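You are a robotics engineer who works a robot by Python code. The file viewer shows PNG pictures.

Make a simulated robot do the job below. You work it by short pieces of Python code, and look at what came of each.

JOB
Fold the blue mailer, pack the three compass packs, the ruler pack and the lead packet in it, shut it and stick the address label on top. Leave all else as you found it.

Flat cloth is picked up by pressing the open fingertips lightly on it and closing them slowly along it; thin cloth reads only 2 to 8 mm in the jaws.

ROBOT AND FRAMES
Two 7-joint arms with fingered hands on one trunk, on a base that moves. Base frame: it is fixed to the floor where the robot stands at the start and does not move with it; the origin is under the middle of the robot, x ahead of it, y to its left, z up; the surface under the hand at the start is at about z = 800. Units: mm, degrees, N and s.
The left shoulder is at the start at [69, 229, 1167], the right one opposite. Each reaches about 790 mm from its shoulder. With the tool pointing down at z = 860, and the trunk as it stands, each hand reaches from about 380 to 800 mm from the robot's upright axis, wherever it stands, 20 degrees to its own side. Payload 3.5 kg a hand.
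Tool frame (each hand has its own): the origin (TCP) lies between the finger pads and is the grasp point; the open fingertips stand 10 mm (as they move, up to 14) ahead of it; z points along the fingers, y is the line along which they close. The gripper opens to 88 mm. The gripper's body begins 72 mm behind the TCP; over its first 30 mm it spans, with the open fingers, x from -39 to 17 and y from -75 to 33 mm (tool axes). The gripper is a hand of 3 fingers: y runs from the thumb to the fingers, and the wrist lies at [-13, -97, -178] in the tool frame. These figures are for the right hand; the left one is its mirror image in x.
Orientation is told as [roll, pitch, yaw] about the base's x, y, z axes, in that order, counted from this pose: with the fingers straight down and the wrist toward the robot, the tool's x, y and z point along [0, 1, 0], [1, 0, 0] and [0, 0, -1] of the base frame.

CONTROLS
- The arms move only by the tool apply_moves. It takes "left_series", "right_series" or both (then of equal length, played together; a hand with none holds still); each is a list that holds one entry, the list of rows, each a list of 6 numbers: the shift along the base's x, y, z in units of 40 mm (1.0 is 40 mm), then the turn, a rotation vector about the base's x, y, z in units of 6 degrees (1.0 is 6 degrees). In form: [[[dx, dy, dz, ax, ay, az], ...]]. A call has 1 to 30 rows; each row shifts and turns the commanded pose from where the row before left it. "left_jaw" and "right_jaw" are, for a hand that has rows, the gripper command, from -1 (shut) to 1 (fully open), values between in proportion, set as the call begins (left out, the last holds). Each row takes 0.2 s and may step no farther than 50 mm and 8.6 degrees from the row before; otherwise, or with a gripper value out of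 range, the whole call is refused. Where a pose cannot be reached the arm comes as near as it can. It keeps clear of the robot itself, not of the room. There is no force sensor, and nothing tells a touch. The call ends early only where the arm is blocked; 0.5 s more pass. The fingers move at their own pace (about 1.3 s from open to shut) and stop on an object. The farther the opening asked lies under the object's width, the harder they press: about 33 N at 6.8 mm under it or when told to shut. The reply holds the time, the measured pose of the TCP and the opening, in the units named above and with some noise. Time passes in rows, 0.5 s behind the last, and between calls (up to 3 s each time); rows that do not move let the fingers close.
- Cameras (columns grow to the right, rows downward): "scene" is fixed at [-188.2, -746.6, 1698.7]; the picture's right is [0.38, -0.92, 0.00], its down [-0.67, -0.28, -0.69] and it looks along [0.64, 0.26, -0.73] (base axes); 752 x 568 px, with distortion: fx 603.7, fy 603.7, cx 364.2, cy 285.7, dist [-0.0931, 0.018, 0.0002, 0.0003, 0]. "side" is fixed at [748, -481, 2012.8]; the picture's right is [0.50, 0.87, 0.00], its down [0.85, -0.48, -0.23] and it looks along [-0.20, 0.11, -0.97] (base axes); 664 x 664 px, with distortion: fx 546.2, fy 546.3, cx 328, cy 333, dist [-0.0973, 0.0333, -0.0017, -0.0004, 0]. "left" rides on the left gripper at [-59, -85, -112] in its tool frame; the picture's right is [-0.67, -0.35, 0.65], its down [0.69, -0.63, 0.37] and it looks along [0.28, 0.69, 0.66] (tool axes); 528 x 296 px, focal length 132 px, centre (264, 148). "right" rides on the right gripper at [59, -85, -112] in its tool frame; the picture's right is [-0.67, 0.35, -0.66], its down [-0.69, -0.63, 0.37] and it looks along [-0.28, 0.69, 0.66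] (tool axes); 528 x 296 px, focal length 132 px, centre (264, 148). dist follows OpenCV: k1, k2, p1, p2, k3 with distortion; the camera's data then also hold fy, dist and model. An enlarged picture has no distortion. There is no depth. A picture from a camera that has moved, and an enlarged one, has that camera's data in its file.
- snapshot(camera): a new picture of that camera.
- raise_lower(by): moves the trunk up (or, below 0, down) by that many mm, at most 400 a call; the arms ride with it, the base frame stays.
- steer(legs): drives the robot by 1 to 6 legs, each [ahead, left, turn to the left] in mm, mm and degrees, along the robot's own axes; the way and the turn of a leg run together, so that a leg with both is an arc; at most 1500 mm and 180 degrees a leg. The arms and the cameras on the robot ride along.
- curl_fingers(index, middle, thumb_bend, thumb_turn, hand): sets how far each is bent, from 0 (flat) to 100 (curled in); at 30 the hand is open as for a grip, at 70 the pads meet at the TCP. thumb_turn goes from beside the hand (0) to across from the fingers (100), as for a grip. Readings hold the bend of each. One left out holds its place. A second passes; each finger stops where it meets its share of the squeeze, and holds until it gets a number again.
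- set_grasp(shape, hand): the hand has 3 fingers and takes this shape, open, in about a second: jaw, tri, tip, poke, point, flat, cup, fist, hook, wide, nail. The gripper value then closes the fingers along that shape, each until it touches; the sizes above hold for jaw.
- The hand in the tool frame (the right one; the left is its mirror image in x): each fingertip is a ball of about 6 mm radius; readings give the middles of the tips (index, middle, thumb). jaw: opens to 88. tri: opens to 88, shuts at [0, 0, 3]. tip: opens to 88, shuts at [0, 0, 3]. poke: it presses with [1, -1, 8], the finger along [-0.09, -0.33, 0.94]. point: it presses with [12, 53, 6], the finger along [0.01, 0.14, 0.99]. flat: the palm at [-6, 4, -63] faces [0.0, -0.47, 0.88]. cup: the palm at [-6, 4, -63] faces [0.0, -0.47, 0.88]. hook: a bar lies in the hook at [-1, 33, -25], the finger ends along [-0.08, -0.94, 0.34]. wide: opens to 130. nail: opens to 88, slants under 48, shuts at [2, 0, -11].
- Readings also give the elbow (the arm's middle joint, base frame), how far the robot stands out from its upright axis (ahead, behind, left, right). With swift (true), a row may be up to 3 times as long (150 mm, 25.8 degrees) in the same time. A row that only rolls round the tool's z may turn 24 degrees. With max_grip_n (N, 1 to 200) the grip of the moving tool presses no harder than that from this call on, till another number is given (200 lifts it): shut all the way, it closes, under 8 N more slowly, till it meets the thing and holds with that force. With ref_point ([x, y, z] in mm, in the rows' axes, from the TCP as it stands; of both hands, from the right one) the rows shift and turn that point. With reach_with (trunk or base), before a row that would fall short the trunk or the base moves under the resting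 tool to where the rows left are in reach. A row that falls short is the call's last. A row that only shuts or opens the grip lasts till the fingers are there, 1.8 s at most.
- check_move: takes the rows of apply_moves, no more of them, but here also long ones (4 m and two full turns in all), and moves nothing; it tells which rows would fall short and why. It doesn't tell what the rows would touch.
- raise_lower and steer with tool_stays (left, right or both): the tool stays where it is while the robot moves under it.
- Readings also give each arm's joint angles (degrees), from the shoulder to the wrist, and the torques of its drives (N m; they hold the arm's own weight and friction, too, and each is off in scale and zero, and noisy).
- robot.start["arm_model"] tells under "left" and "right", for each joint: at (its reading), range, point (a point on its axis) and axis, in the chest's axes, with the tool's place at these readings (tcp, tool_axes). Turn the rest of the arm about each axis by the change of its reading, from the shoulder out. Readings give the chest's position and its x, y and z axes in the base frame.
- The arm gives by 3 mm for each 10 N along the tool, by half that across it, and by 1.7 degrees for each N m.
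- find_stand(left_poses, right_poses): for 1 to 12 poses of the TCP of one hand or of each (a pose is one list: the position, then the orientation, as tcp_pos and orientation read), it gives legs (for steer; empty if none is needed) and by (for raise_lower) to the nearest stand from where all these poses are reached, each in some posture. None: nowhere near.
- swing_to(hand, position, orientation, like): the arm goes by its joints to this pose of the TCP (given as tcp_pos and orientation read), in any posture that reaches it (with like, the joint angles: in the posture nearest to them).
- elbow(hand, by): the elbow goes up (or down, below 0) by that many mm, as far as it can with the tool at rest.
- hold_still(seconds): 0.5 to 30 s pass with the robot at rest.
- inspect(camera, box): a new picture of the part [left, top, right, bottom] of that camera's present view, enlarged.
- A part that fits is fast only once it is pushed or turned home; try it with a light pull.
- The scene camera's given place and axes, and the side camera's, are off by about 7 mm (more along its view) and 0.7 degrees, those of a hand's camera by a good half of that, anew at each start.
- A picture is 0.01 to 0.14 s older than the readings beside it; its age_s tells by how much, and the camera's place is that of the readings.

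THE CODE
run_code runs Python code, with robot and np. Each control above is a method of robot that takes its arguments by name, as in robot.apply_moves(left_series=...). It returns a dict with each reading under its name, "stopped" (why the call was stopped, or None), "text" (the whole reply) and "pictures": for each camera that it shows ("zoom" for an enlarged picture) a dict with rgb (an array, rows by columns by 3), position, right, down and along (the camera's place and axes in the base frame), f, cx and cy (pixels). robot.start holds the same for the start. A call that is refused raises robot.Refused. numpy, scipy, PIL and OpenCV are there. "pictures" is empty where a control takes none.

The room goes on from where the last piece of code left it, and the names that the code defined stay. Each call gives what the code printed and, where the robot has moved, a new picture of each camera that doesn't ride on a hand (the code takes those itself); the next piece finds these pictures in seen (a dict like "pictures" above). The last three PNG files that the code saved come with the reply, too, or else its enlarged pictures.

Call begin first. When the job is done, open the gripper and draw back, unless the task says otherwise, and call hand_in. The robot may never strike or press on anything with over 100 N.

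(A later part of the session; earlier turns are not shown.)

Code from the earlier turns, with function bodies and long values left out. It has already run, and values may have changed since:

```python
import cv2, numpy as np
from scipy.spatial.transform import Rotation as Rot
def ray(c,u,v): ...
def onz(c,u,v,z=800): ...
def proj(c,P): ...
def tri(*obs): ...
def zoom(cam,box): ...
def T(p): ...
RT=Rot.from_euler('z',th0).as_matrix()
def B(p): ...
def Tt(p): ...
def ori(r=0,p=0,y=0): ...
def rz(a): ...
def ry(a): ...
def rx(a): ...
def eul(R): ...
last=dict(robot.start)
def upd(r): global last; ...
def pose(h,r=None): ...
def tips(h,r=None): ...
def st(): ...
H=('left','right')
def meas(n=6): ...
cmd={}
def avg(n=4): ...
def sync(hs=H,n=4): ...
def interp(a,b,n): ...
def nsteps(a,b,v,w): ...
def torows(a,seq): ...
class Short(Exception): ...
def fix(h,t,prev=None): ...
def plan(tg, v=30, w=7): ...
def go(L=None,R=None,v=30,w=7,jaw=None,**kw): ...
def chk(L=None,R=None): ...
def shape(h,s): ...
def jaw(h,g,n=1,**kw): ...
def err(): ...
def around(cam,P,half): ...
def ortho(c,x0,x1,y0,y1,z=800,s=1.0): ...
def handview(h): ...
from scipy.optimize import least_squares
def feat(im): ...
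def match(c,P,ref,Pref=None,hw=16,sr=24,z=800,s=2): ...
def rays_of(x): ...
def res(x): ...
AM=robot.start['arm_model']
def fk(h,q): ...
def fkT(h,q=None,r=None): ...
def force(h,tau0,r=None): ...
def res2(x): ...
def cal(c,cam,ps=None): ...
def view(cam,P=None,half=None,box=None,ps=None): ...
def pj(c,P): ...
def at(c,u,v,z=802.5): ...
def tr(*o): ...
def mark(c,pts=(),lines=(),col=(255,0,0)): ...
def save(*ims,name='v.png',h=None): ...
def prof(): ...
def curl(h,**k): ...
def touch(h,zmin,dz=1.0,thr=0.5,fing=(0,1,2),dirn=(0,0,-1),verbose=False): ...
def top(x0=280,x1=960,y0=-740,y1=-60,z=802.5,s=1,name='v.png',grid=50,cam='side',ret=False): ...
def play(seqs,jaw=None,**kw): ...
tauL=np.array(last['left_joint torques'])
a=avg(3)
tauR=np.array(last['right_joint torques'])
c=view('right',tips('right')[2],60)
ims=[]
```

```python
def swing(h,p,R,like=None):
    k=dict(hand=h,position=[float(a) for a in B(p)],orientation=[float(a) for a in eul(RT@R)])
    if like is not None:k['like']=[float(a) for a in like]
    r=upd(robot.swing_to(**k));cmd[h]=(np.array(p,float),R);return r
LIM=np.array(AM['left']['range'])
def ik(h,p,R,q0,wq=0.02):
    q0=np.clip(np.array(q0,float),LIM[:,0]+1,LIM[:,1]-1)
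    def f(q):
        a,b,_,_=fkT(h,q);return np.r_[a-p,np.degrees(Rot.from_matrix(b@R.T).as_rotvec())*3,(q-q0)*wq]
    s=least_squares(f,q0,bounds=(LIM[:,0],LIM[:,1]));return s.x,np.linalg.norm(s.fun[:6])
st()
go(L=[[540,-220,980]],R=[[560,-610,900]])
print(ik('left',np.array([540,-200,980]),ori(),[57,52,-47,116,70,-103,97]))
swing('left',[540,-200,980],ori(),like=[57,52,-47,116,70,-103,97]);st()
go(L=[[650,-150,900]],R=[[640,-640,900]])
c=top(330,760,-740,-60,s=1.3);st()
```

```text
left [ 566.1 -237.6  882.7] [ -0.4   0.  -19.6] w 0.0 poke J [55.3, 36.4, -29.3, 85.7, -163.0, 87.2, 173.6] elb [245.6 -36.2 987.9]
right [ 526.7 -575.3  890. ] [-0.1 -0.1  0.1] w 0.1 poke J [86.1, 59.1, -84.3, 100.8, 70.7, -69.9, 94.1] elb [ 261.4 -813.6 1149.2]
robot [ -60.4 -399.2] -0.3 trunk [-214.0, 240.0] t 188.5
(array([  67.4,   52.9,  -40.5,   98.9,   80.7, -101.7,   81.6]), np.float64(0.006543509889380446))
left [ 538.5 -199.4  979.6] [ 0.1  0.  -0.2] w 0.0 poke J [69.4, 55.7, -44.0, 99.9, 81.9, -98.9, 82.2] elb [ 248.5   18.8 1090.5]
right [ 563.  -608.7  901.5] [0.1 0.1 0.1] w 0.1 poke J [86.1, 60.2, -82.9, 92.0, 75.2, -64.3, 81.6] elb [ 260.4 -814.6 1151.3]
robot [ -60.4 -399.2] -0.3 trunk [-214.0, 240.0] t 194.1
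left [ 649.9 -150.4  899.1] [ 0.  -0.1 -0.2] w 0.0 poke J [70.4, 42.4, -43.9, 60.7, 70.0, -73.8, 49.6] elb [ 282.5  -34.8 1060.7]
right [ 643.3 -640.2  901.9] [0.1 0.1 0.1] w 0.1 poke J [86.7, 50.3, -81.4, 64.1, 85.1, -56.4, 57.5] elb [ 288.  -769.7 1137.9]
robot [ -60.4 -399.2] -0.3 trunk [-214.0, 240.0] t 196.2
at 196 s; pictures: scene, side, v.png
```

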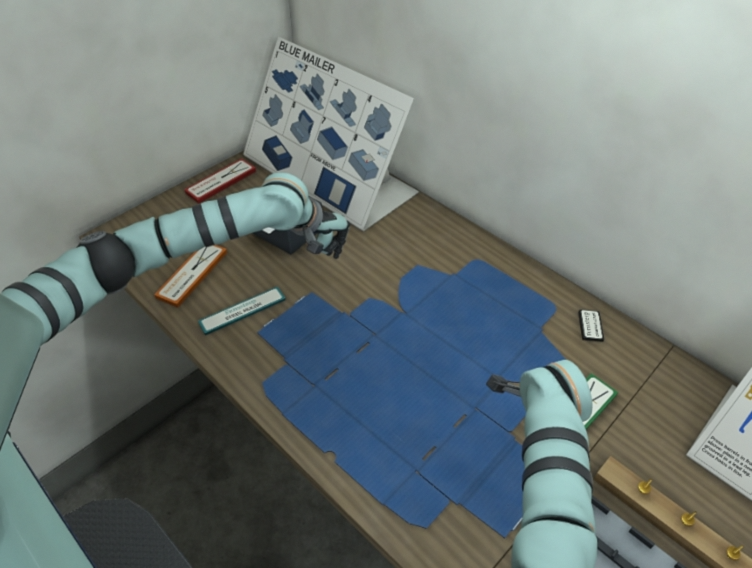

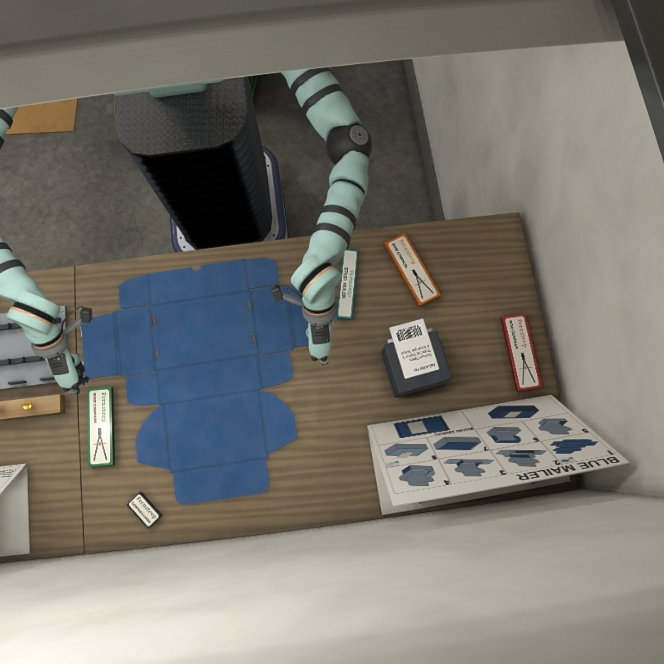

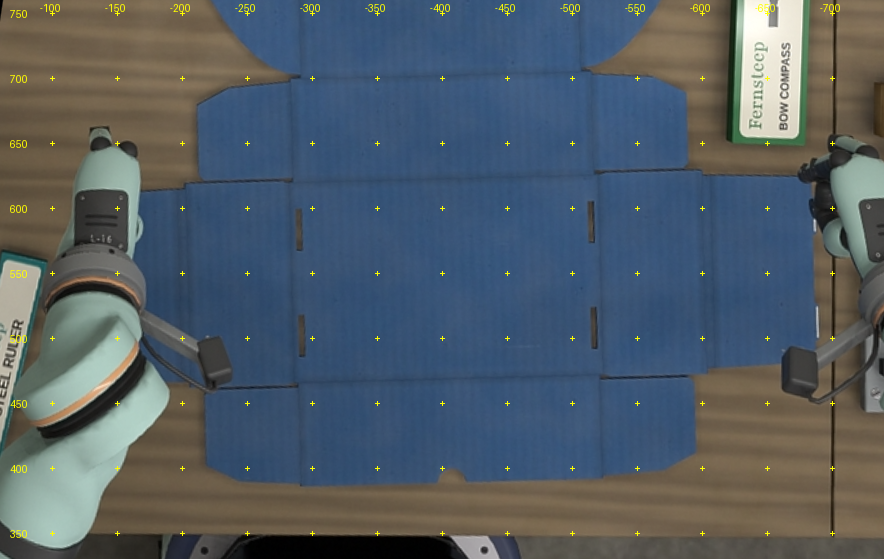

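```python
def tp(h,i,P,R=None):
    R=cmd[h][1] if R is None else R
    return (np.array(P,float)-R@np.array(last[h+'_fingertips'][i]),R)
sync(n=6)
go(L=[tp('left',0,[630,-170,840])],R=[tp('right',0,[640,-608,840])],v=20)
go(L=[tp('left',0,[630,-170,812])],R=[tp('right',0,[640,-608,812])],v=8)
sync(n=6)
go(L=[tp('left',0,[630,-170,807])],R=[tp('right',0,[640,-608,807])],v=2)
print(tips('left')[0],tips('right')[0],last['left_fingertips'][0],last['right_fingertips'][0])
go(L=[tp('left',0,[620,-170,807])],R=[tp('right',0,[620,-608,807])],v=3)
go(L=[tp('left',0,[590,-170,807])],R=[tp('right',0,[590,-608,807])],v=5)
print(tips('left')[0],tips('right')[0],last['left_fingertips'][0],last['right_fingertips'][0])
```

```text
[ 631.5 -171.9  806.9] [ 641.4 -606.9  808.1] [-2.3, 0.6, 2.7] [2.5, 1.4, 2.9]
[ 589.2 -169.4  806.3] [ 586.7 -608.7  810.8] [-1.9, -0.8, 2.9] [1.5, -0.5, 1.7]
at 211 s; pictures: scene, side
```

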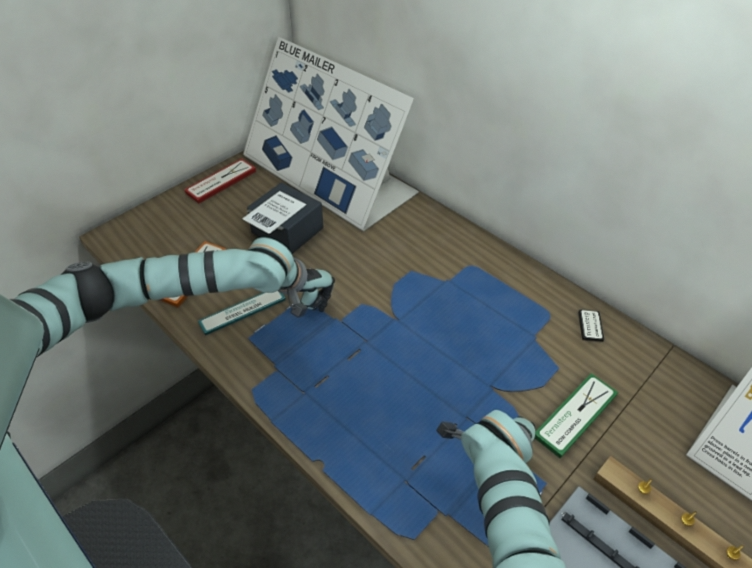

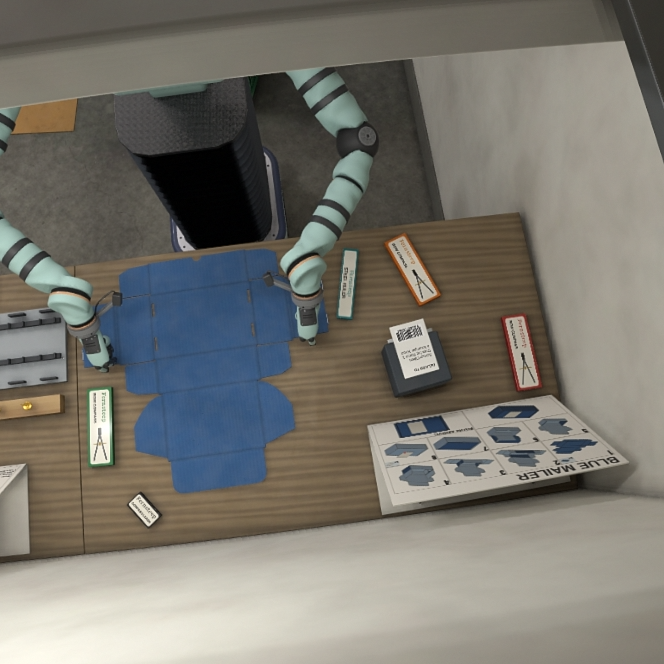

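```python
save(view('left',tips('left')[0],60),view('right',tips('right')[0],60),name='a.png')
c=top(300,730,-740,-60,s=1.1);print(avg(4))
```

```text
{'left': (array([ 589.5, -167.4,  809.1]), array([[ 0.,  1.,  0.],
       [ 1., -0., -0.],
       [ 0.,  0., -1.]]), array([0., 0., 0.])), 'right': (array([ 587.2, -610. ,  812.6]), array([[-0.,  1., -0.],
       [ 1.,  0.,  0.],
       [ 0.,  0., -1.]]), array([0., 0., 0.]))}
at 213 s; pictures: scene, side, a.png, v.png
```

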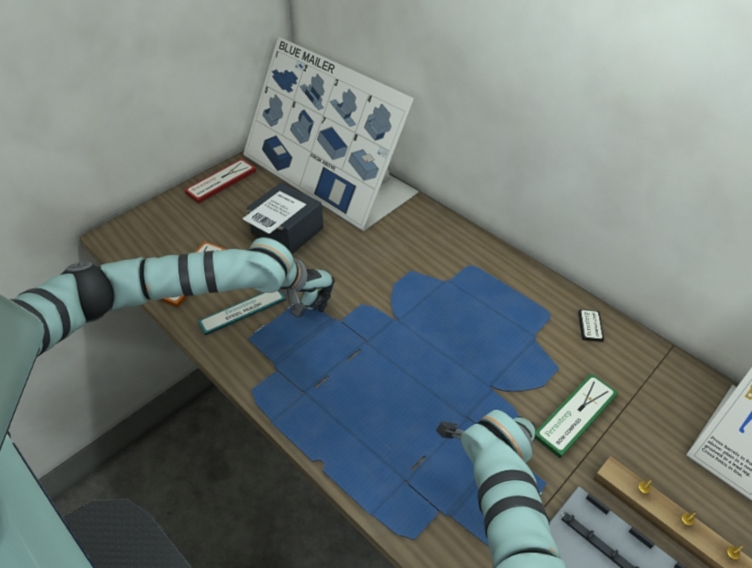

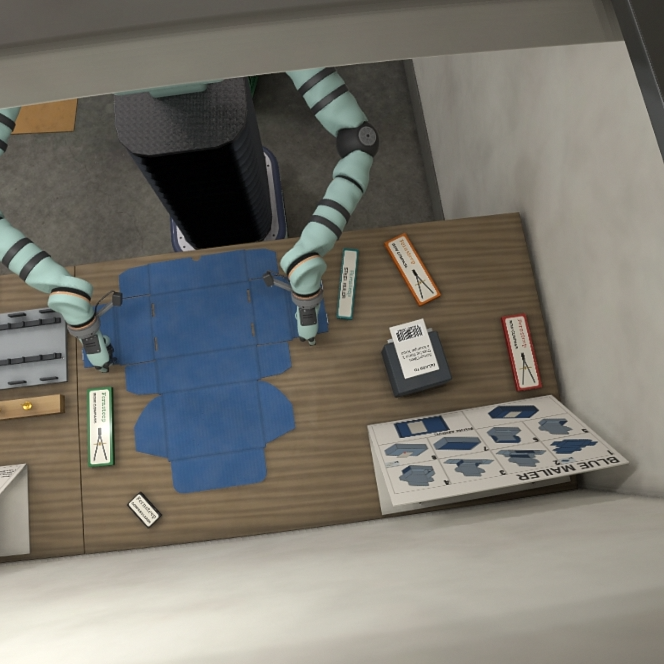

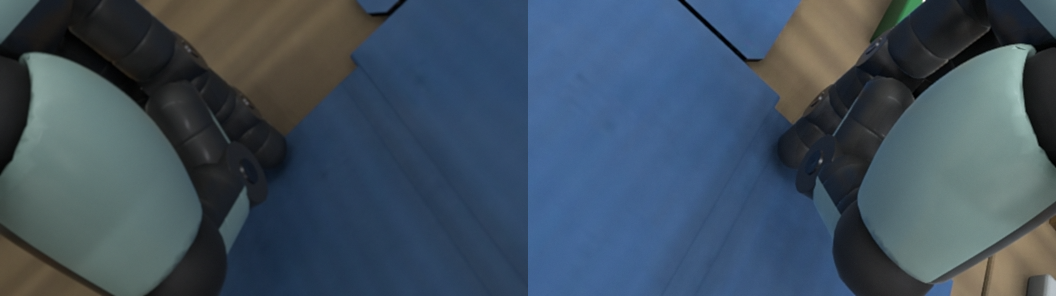

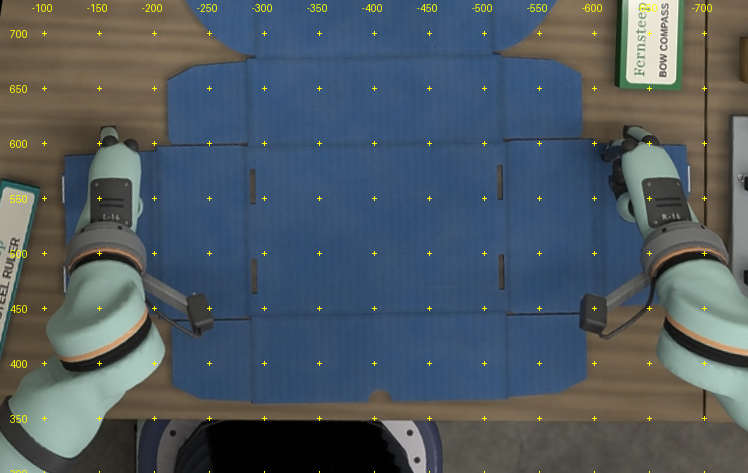

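```python
go(L=[cmd['left'][0]+[0,0,25]],R=[cmd['right'][0]+[0,0,25]],v=10)
for h in H: shape(h,'nail')
play({h:[cmd[h]]*3 for h in H},{h:-0.1 for h in H});upd(robot.hold_still(seconds=1))
print(last['left_fingertips'],last['right_fingertips'])
Rq=ori(0,7,0)
go(L=[tp('left',0,[606,-170,830],Rq)],R=[tp('right',0,[612,-610,830],Rq)],v=20)
go(L=[tp('left',0,[606,-170,813])],R=[tp('right',0,[612,-610,813])],v=6)
for h in H:
    touch(h,cmd[h][0][2]-10,thr=0.25,fing=(0,));print(tips(h))
dl=tips('right')[0,0]-tips('left')[0,0]
go(L=[cmd['left'][0]+[-10,0,0]],R=[cmd['right'][0]+[-10-dl,0,0]],v=3)
go(L=[cmd['left'][0]+[-30,0,0]],R=[cmd['right'][0]+[-30,0,0]],v=5)
print(tips('left')[0],tips('right')[0],last['left_fingertips'][0],last['right_fingertips'][0])
```

```text
[[-0.6, 25.9, -9.8], [8.3, -2.8, -39.5], [0.3, -26.0, -10.9]] [[1.0, 25.7, -10.9], [-7.1, -3.2, -39.0], [0.1, -25.2, -10.6]]
left touch cmd [ 579.1 -169.4  797.4] defl [2. 0. 0.] tips z [807.4 838.6 813. ]
[[ 606.5 -173.2  807.4]
 [ 582.5 -163.7  838.6]
 [ 556.1 -171.9  813. ]]
right touch cmd [ 585.2 -611.   796.3] defl [0.8 0.  0. ] tips z [806.  837.1 811.6]
[[ 612.8 -609.4  806. ]
 [ 587.9 -618.   837.1]
 [ 562.6 -610.7  811.6]]
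[ 566.8 -174.1  806.4] [ 566.2 -610.   806.1] [-1.7, 25.9, -10.1] [1.0, 25.9, -10.8]
at 232 s; pictures: scene, side
```

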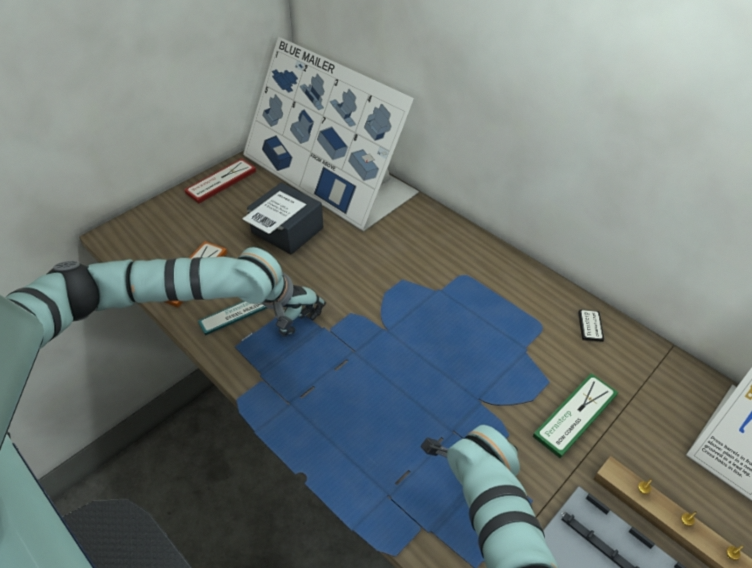

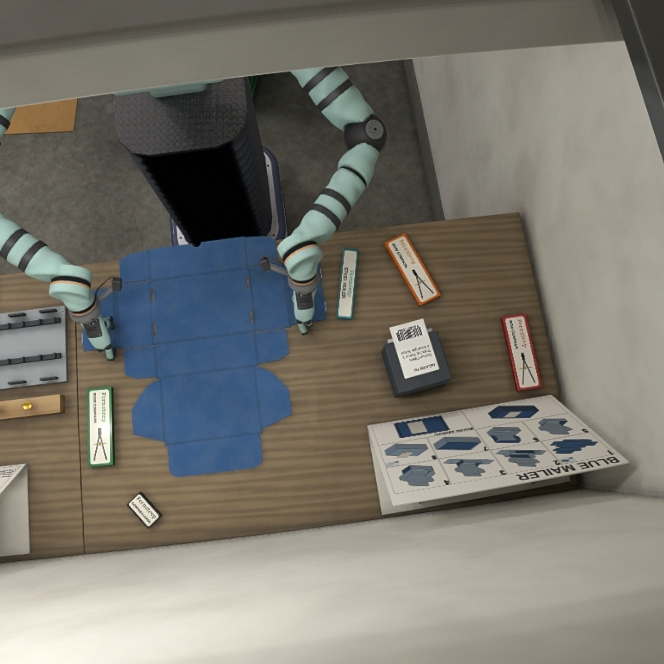

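```python
go(L=[cmd['left'][0]+[-95,0,0]],R=[cmd['right'][0]+[-95,0,0]],v=6)
print(tips('left')[0],tips('right')[0])
go(L=[cmd['left'][0]+[4,0,0],cmd['left'][0]+[6,0,20],cmd['left'][0]+[30,60,100]],R=[cmd['right'][0]+[4,0,0],cmd['right'][0]+[6,0,20],cmd['right'][0]+[30,-60,100]],v=20)
upd(robot.steer(legs=[[-110,0,0]]));sync(n=2);st()
c=top(180,820,-740,-60,s=1.1)
```

```text
[ 471.8 -171.5  805.8] [ 471.2 -610.4  805.9]
left [ 363.6 -109.6  896.6] [-0.2  7.   0.4] w 40.2 nail J [50.2, 68.2, -39.0, 108.0, 81.7, -88.2, 73.7] elb [  64.9   87.4 1065.5]
right [ 363.5 -667.7  897. ] [-0.   7.1 -0.1] w 40.1 nail J [83.5, 76.5, -84.3, 109.4, 80.9, -65.1, 80.8] elb [  89.2 -871.6 1172.2]
robot [-165.3 -395.6] -0.3 trunk [-214.0, 240.0] t 241.1
at 241 s; pictures: scene, side, v.png
```

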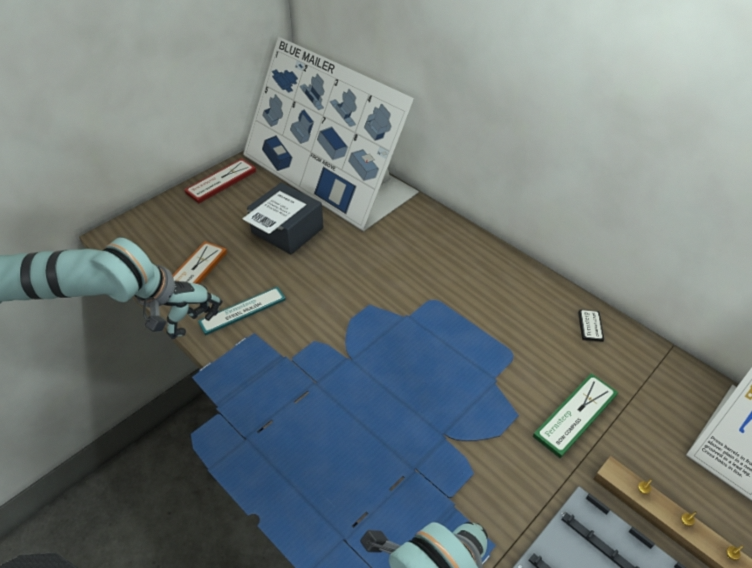

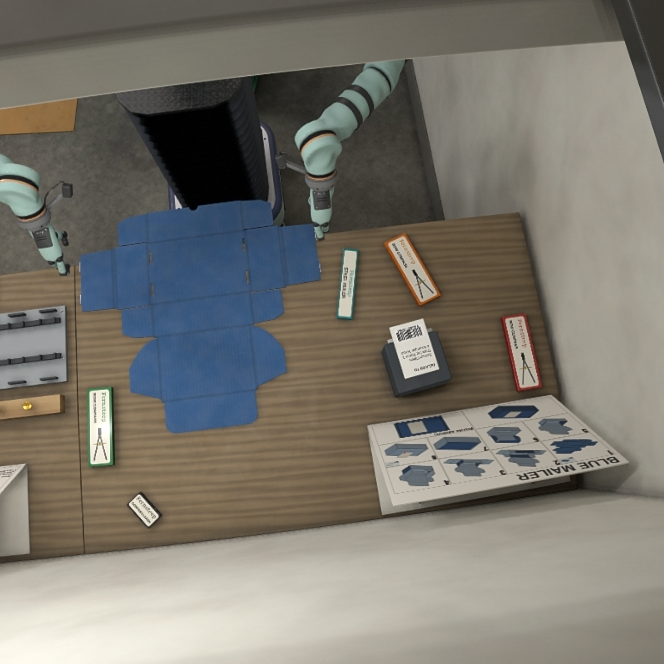

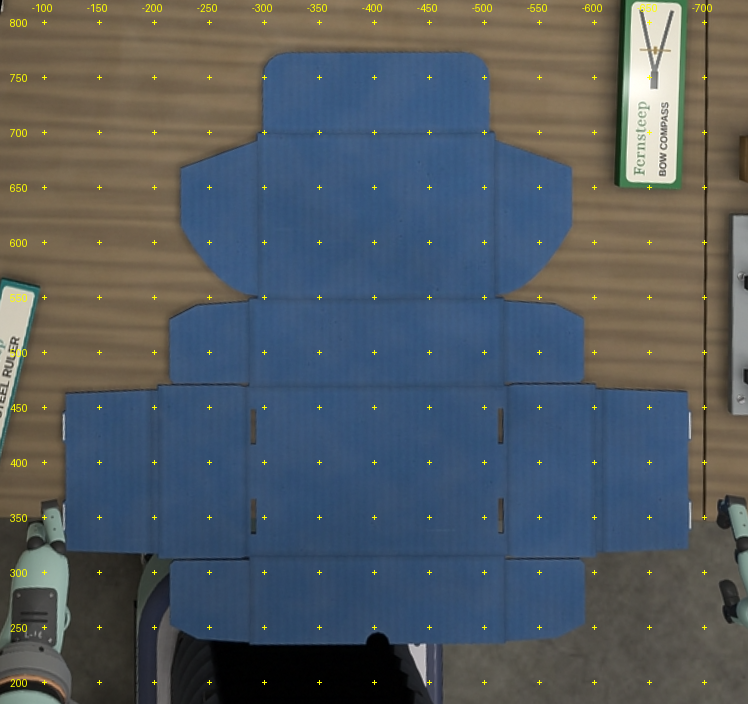

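```python
save(top(300,480,-310,-100,s=3,grid=20,ret=True),top(300,480,-710,-500,s=3,grid=20,ret=True),name='a.png')
save(view('left',[350,-120,802],50),view('right',[350,-685,802],50),view('scene',[380,-130,802],62),name='b.png',h=330)
```

```text
at 241 s; pictures: a.png, b.png
```

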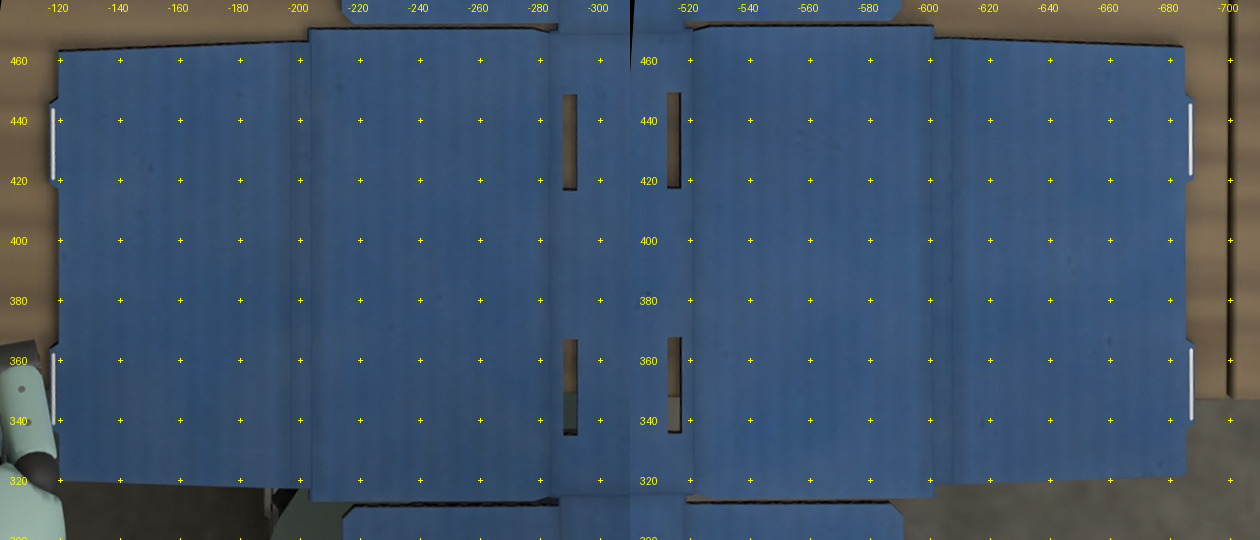

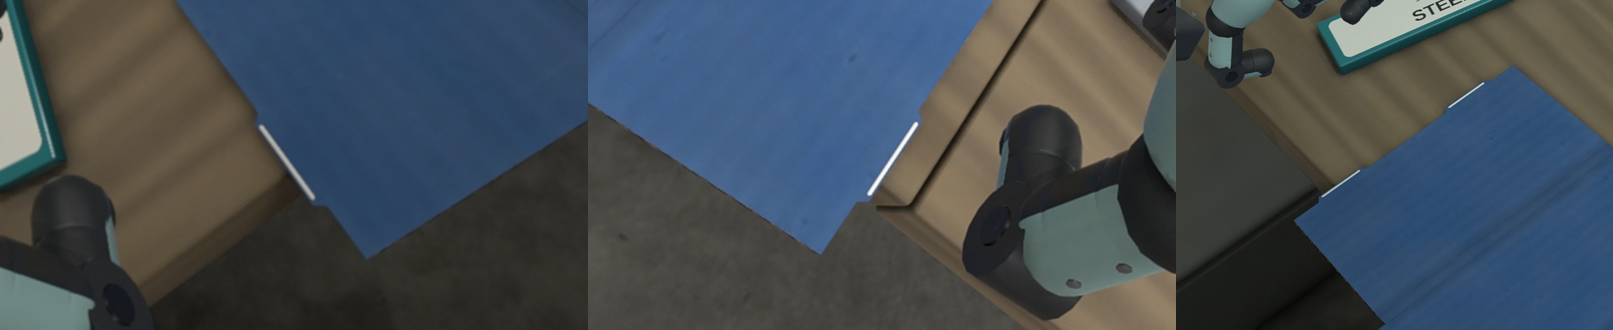

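```python
shape('left','tip');jaw('left',1)
Lh=ori(0,0,-80)
chk(L=[([390,-350,880],Lh),([390,-350,807],Lh)])
go(L=[([390,-350,880],Lh)]);sync(['left'],1)
go(L=[[390,-350,815]],v=15);tauL=np.array(last['left_joint torques'])
go(L=[[390,-350,804]],v=3);print(force('left',tauL),tips('left')[[0,2]]);st()
Rf=ori(0,-25,15)
chk(R=[tp('right',2,[215,-560,900],Rf),tp('right',2,[215,-470,860],Rf),tp('right',2,[215,-470,785],Rf),tp('right',2,[245,-470,785],Rf)])
```

```text
every row is in reach
left fingertips at the last pose, as now bent (base frame): [[217.0, -520.0, 805.0], [236.0, -470.0, 847.0], [238.0, -423.0, 806.0]]
[-2.2  1.6 10.9] [[ 397.7 -399.6  805. ]
 [ 380.6 -303.2  806.9]]
left [ 389.5 -351.9  807.5] [  0.    0.  -79.7] w 80.2 tip J [60.0, 29.4, -44.1, 71.5, 100.4, -76.7, -21.4] elb [153.1 -76.4 985.6]
right [ 362.1 -668.7  896.9] [ 0.1  7.1 -0.1] w 40.1 nail J [83.4, 76.5, -84.3, 109.3, 80.9, -65.1, 80.8] elb [  88.5 -871.9 1173.3]
robot [-165.3 -395.6] -0.3 trunk [-214.0, 240.0] t 249.5
right hand would fall short: row 5 (row 5: joint 4 at its end (1 is at the shoulder); short by 11.0 mm and 2.0 degrees; another posture of the arm reaches the last pose; with reach_with the robot looks for a place from which the rows are in reach)
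right fingertips at the last pose, as now bent (base frame): [[94.0, -533.0, 807.0], [55.0, -536.0, 821.0], [47.0, -527.0, 785.0]]
at 250 s; pictures: scene, side
```

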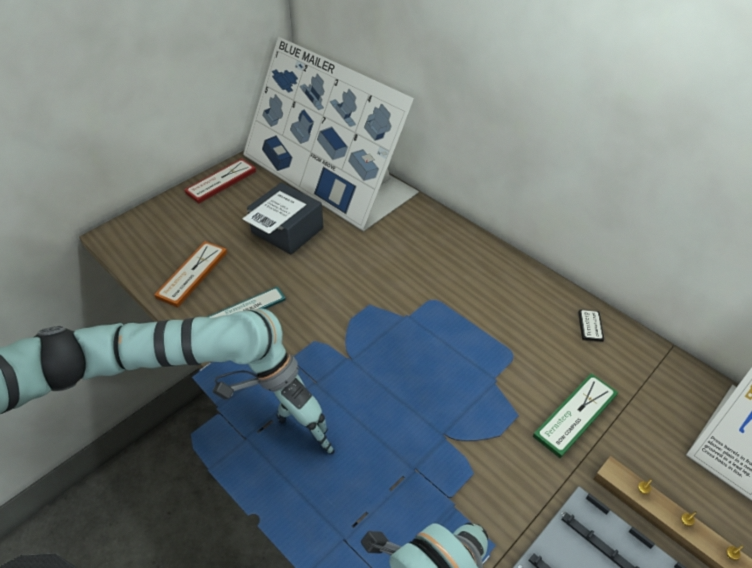

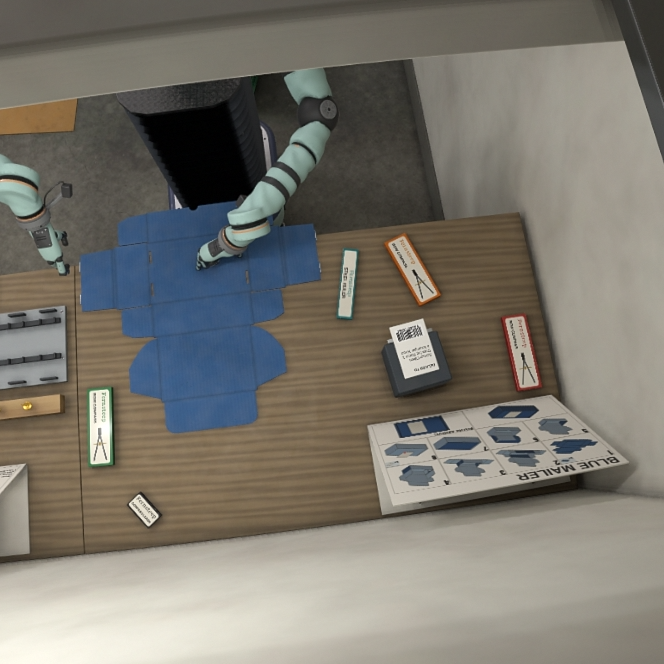

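```python
Rf=ori(0,-15,10)
def fw(th,r=69,Y=-470,hx=315.5,off=7.5):
    t=np.radians(th);return np.array([hx-r*np.cos(t)-off*np.sin(t),Y,801.5+r*np.sin(t)-off*np.cos(t)])
wp=[tp('right',2,[270,-620,860],Rf),tp('right',2,[222,-540,830],Rf),tp('right',2,[222,-470,830],Rf),tp('right',2,[222,-470,790],Rf),tp('right',2,[246,-470,790],Rf)]
chk(R=wp+[tp('right',2,fw(t),Rf) for t in(30,60,90,120)])
```

```text
every row is in reach
right fingertips at the last pose, as now bent (base frame): [[187.0, -575.0, 878.0], [151.0, -575.0, 899.0], [138.0, -565.0, 865.0]]
at 252 s; pictures: scene, side
```

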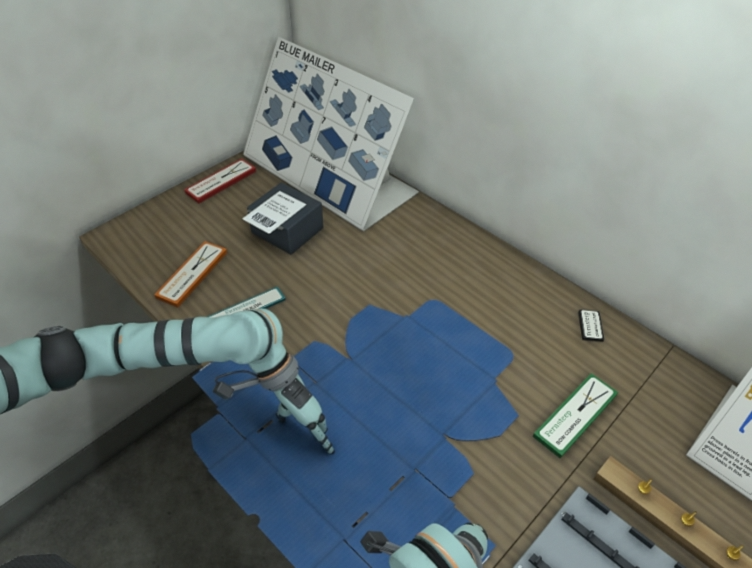

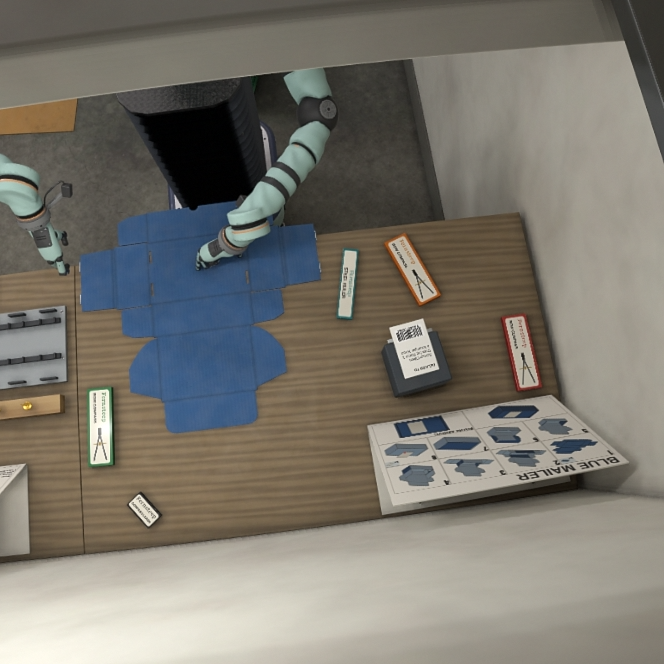

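```python
curl('right',index=0);upd(robot.hold_still(seconds=1.5));print(last['right_fingertips'])
wp=[tp('right',2,[270,-620,860],Rf),tp('right',2,[222,-540,830],Rf),tp('right',2,[222,-470,830],Rf)]
go(R=wp,v=25);go(R=[tp('right',2,[222,-470,789],Rf)],v=10);go(R=[tp('right',2,[246,-470,789],Rf)],v=8)
print(tips('right')[2]);tauR=np.array(last['right_joint torques'])
ims=[view('right',tips('right')[2],100)]
for t in (5,10,20,30,40):
    go(R=[tp('right',2,fw(t),Rf)],v=4);print(t,tips('right')[2],force('right',tauR),force('left',tauL))
ims.append(view('right',tips('right')[2],100));save(*ims)
```

```text
[[10.2, 81.3, -21.4], [-7.1, -3.2, -39.0], [0.1, -25.2, -10.6]]
[ 246.2 -470.2  788.1]
5 [ 244.2 -468.9  798.8] [-1.3  0.2 -1.3] [-0.8 -1.6 14. ]
10 [ 247.  -471.4  804.7] [-2.9  0.4 -1.3] [-1.2 -1.1 14.4]
20 [ 247.3 -469.3  816.7] [-2.  -0.5 -3.6] [ 1.6 -2.6 12.9]
30 [ 250.3 -470.2  826.8] [-2.1  1.2 -4.2] [ 0.  -1.6 14.1]
40 [ 259.5 -471.4  839.7] [-3.3 -0.3 -4.1] [-0.2 -1.8 13.9]
at 270 s; pictures: scene, side, v.png
```

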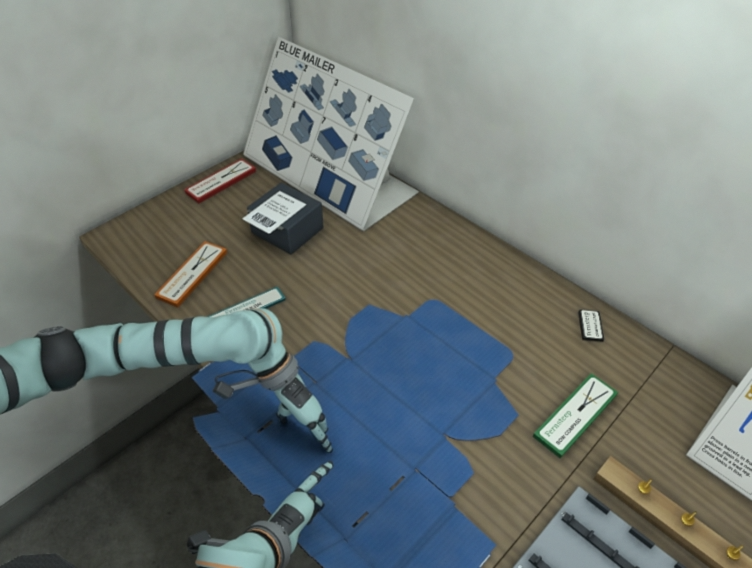

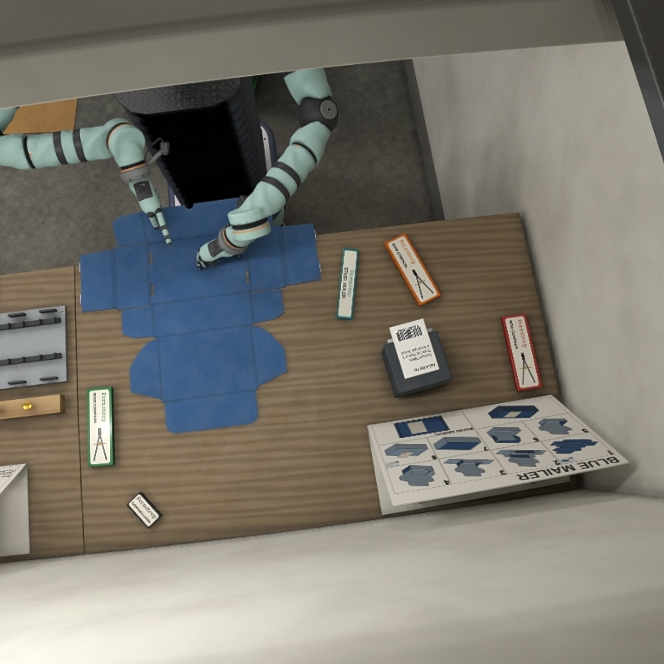

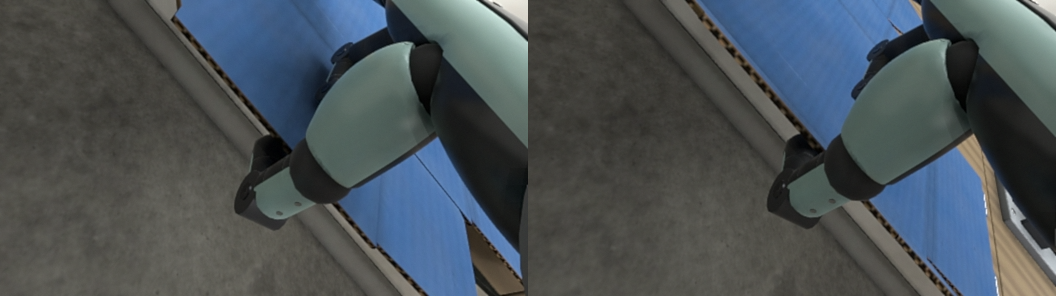

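```python
BX=dict(x=315.5,y=-402.5,a=0.0)   # front hinge middle, yaw
ANG=dict(F=0,Bk=0,eFL=0,eFR=0,eBL=0,eBR=0,oL=0,oR=0,sL=0,sR=0,iL=0,iR=0,lid=0,dL=0,dR=0,tk=0)
DEP=153.5
def bx(p): return rz(BX['a'])@np.array(p,float)+[BX['x'],BX['y'],801.5]
def xb(P): return rz(-BX['a'])@(np.array(P,float)-[BX['x'],BX['y'],801.5])
def hinge(p,ax,a):
    R=Rot.from_rotvec(np.array(ax,float)*np.radians(a)).as_matrix();M=np.eye(4);M[:3,:3]=R;M[:3,3]=np.array(p,float)-R@np.array(p,float);return M
def frames(A=None):
    A={**ANG,**(A or {})};W=np.eye(4);W[:3,:3]=rz(BX['a']);W[:3,3]=[BX['x'],BX['y'],801.5]
    F={'base':W}
    F['F']=W@hinge([0,0,0],[0,1,0],A['F']);F['Bk']=W@hinge([DEP,0,0],[0,-1,0],A['Bk'])
    F['lid']=F['Bk']@hinge([DEP+80.5,0,0],[0,-1,0],A['lid']);F['tk']=F['lid']@hinge([DEP+231,0,0],[0,-1,0],A['tk'])
    for n,s in(('L',1),('R',-1)):
        F['eF'+n]=F['F']@hinge([0,115*s,0],[s,0,0],A['eF'+n]);F['eB'+n]=F['Bk']@hinge([0,115*s,0],[s,0,0],A['eB'+n])
        F['o'+n]=W@hinge([0,118.5*s,0],[s,0,0],A['o'+n]);F['s'+n]=F['o'+n]@hinge([0,199*s,0],[s,0,0],A['s'+n]);F['i'+n]=F['s'+n]@hinge([0,205.5*s,0],[s,0,0],A['i'+n])
        F['d'+n]=F['lid']@hinge([0,107.5*s,0],[s,0,0],A['d'+n])
    return F
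POLY=dict(base=[(0,-118.5),(0,118.5),(DEP,118.5),(DEP,-118.5)],F=[(0,-115),(0,115),(-80,115),(-80,-115)],Bk=[(DEP,-115),(DEP,115),(DEP+80.5,115),(DEP+80.5,-115)],
 lid=[(DEP+80.5,-107.5),(DEP+80.5,107.5),(DEP+231,107.5),(DEP+231,-107.5)],tk=[(DEP+231,-103),(DEP+231,103),(DEP+288,103),(DEP+304,87),(DEP+304,-87),(DEP+288,-103)])
for n,s in(('L',1),('R',-1)):
    POLY['eF'+n]=[(x,y*s) for x,y in[(-3,115),(-3,188),(-62,188),(-74,162),(-78,115)]]
    POLY['eB'+n]=[(DEP-x,y*s) for x,y in[(-3,115),(-3,188),(-62,188),(-74,162),(-78,115)]]
    POLY['o'+n]=[(x,y*s) for x,y in[(-2,118.5),(-2,199),(DEP+2,199),(DEP+2,118.5)]]
    POLY['i'+n]=[(x,y*s) for x,y in[(2,205.5),(5,283),(DEP-5,283),(DEP-2,205.5)]]
    POLY['d'+n]=[(DEP+x,y*s) for x,y in[(83,107.5),(90,130),(110,153),(146,178),(198,178),(224,107.5)]]
def pt(name,x,y,z=0,A=None): return (frames(A)[name]@[x,y,z,1])[:3]
def model(A=None,names=None):
    F=frames(A);return [np.array([(F[k]@[x,y,0,1])[:3] for x,y in P+P[:1]]) for k,P in POLY.items() if names is None or k in names]
def ov(c,A=None,names=None,pts=()): return mark(c,pts,model(A,names))
def fit(name,loc,*o,key=None,rng=(-40,200)):
    # angle of hinge `key` so that panel point loc lies on pixel rays o=(cam,u,v)
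    key=key or name;best=[]
    for a in np.arange(*rng,0.5):
        P=pt(name,*loc,A={key:a});best.append((sum(np.sum((pj(c,P)[0]-[u,v])**2) for c,u,v in o)**.5,a))
    return min(best)[::-1]
go(R=[tp('right',2,fw(t),Rf) for t in range(45,106,5)],v=7);print(force('right',tauR))
c1=view('side',[330,-400,840],110)
go(R=[tp('right',2,fw(t),Rf) for t in range(95,49,-10)],v=12)
c2=view('side',[330,-400,840],110)
save(ov(c1,dict(F=105)),ov(c2,dict(F=75)))
```

```text
[-9.1 -1.4 -0.2]
at 277 s; pictures: scene, side, v.png
```

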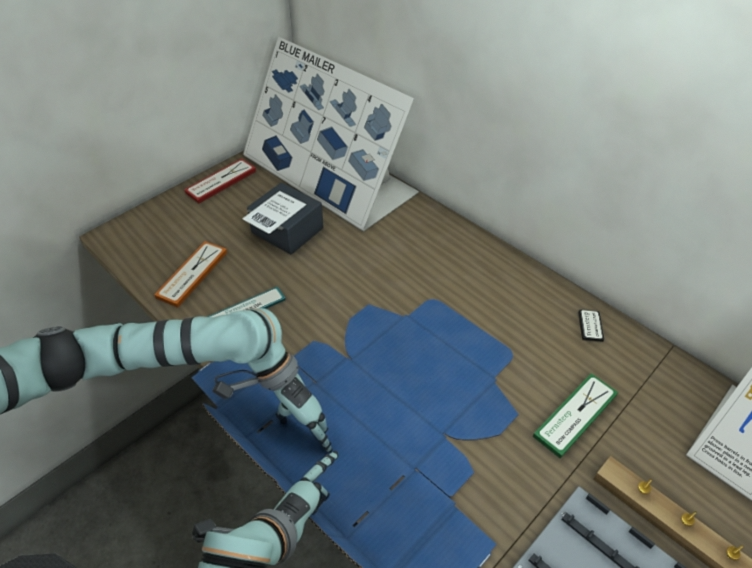

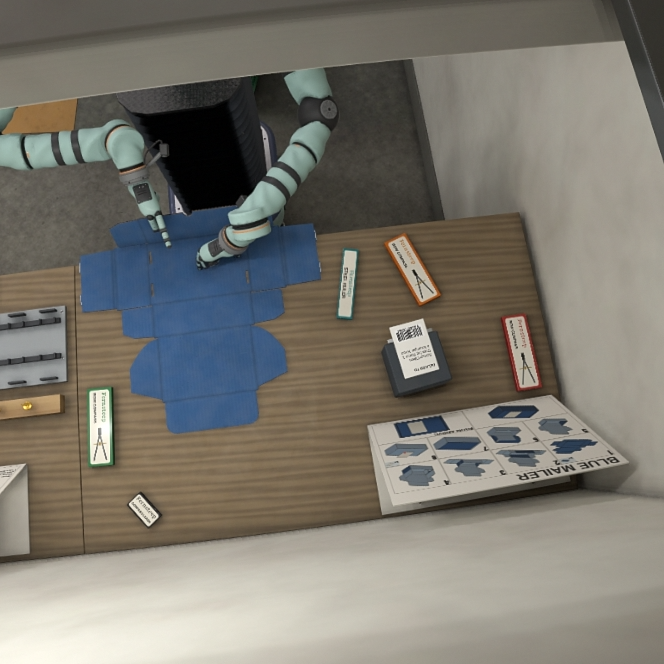

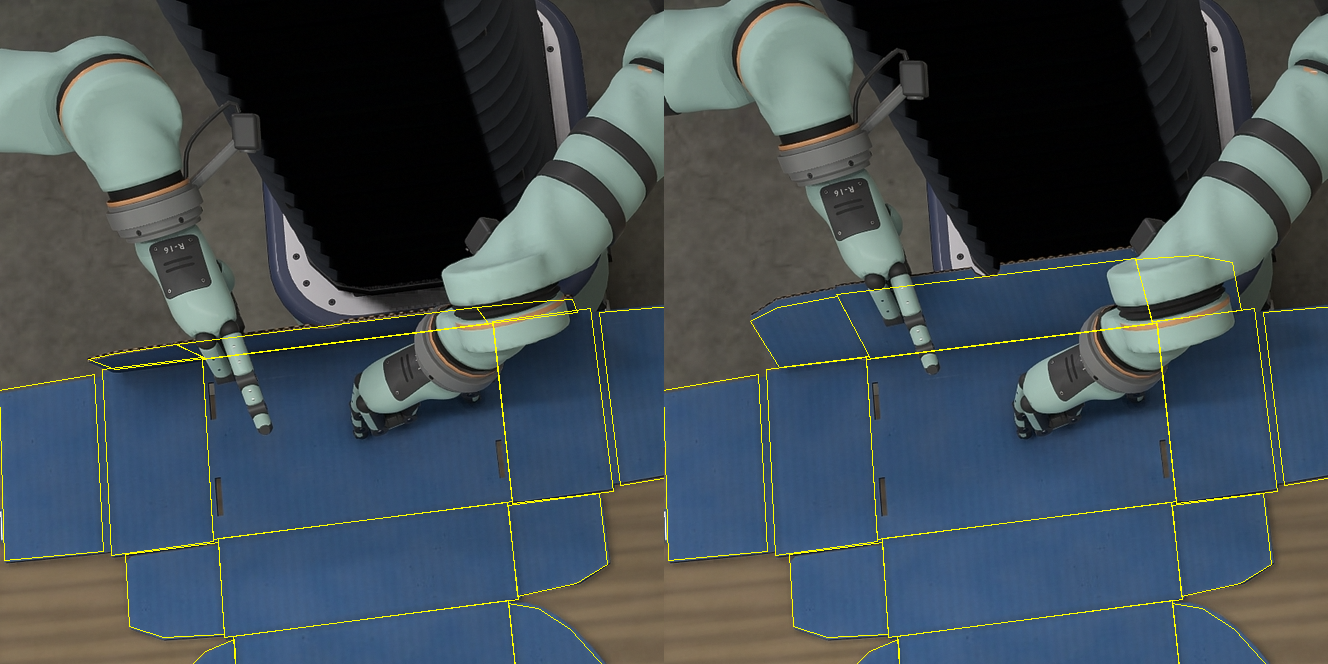

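```python
def edge_angle(c,name='F',key='F',loc=(-80,-30),rng=(40,130)):
    # scan angles: outer boundary of blue along the panel's top edge
    out=[]
    for a in np.arange(*rng,1.0):
        P=np.array([pt(name,loc[0],y,A={key:a}) for y in np.linspace(loc[1]-8,loc[1]+8,9)]);uv=pj(c,P).round().astype(int)
        px=c['rgb'][uv[:,1],uv[:,0]].astype(float).mean(0);out.append((a,int(px[2]-px[0])))
    return out
def firstblue(c): 
    o=edge_angle(c);return [a for a,b in o if b>12][:1]
print('before',firstblue(c2),firstblue(view('side',[330,-400,840],110)))
go(R=[tp('right',2,fw(t),Rf) for t in range(65,106,10)],v=8)
t0=np.array(last['right_joint torques'])
for i in range(3):
    upd(robot.hold_still(seconds=7));print(force('right',t0))
go(R=[tp('right',2,fw(t),Rf) for t in range(95,49,-10)],v=12)
c2=view('side',[330,-400,840],110);print('after',firstblue(c2))
upd(robot.hold_still(seconds=15));c3=view('side',[330,-400,840],110);print('later',firstblue(c3))
save(ov(c3,dict(F=75),['F','base']),h=500)
```

```text
before [np.float64(68.0)] [np.float64(68.0)]
[ 2.9  0.7 -0.9]
[ 1.6  0.2 -0.2]
[ 1.9  0.2 -0.1]
after [np.float64(65.0)]
later [np.float64(70.0)]
at 322 s; pictures: scene, side, v.png
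```

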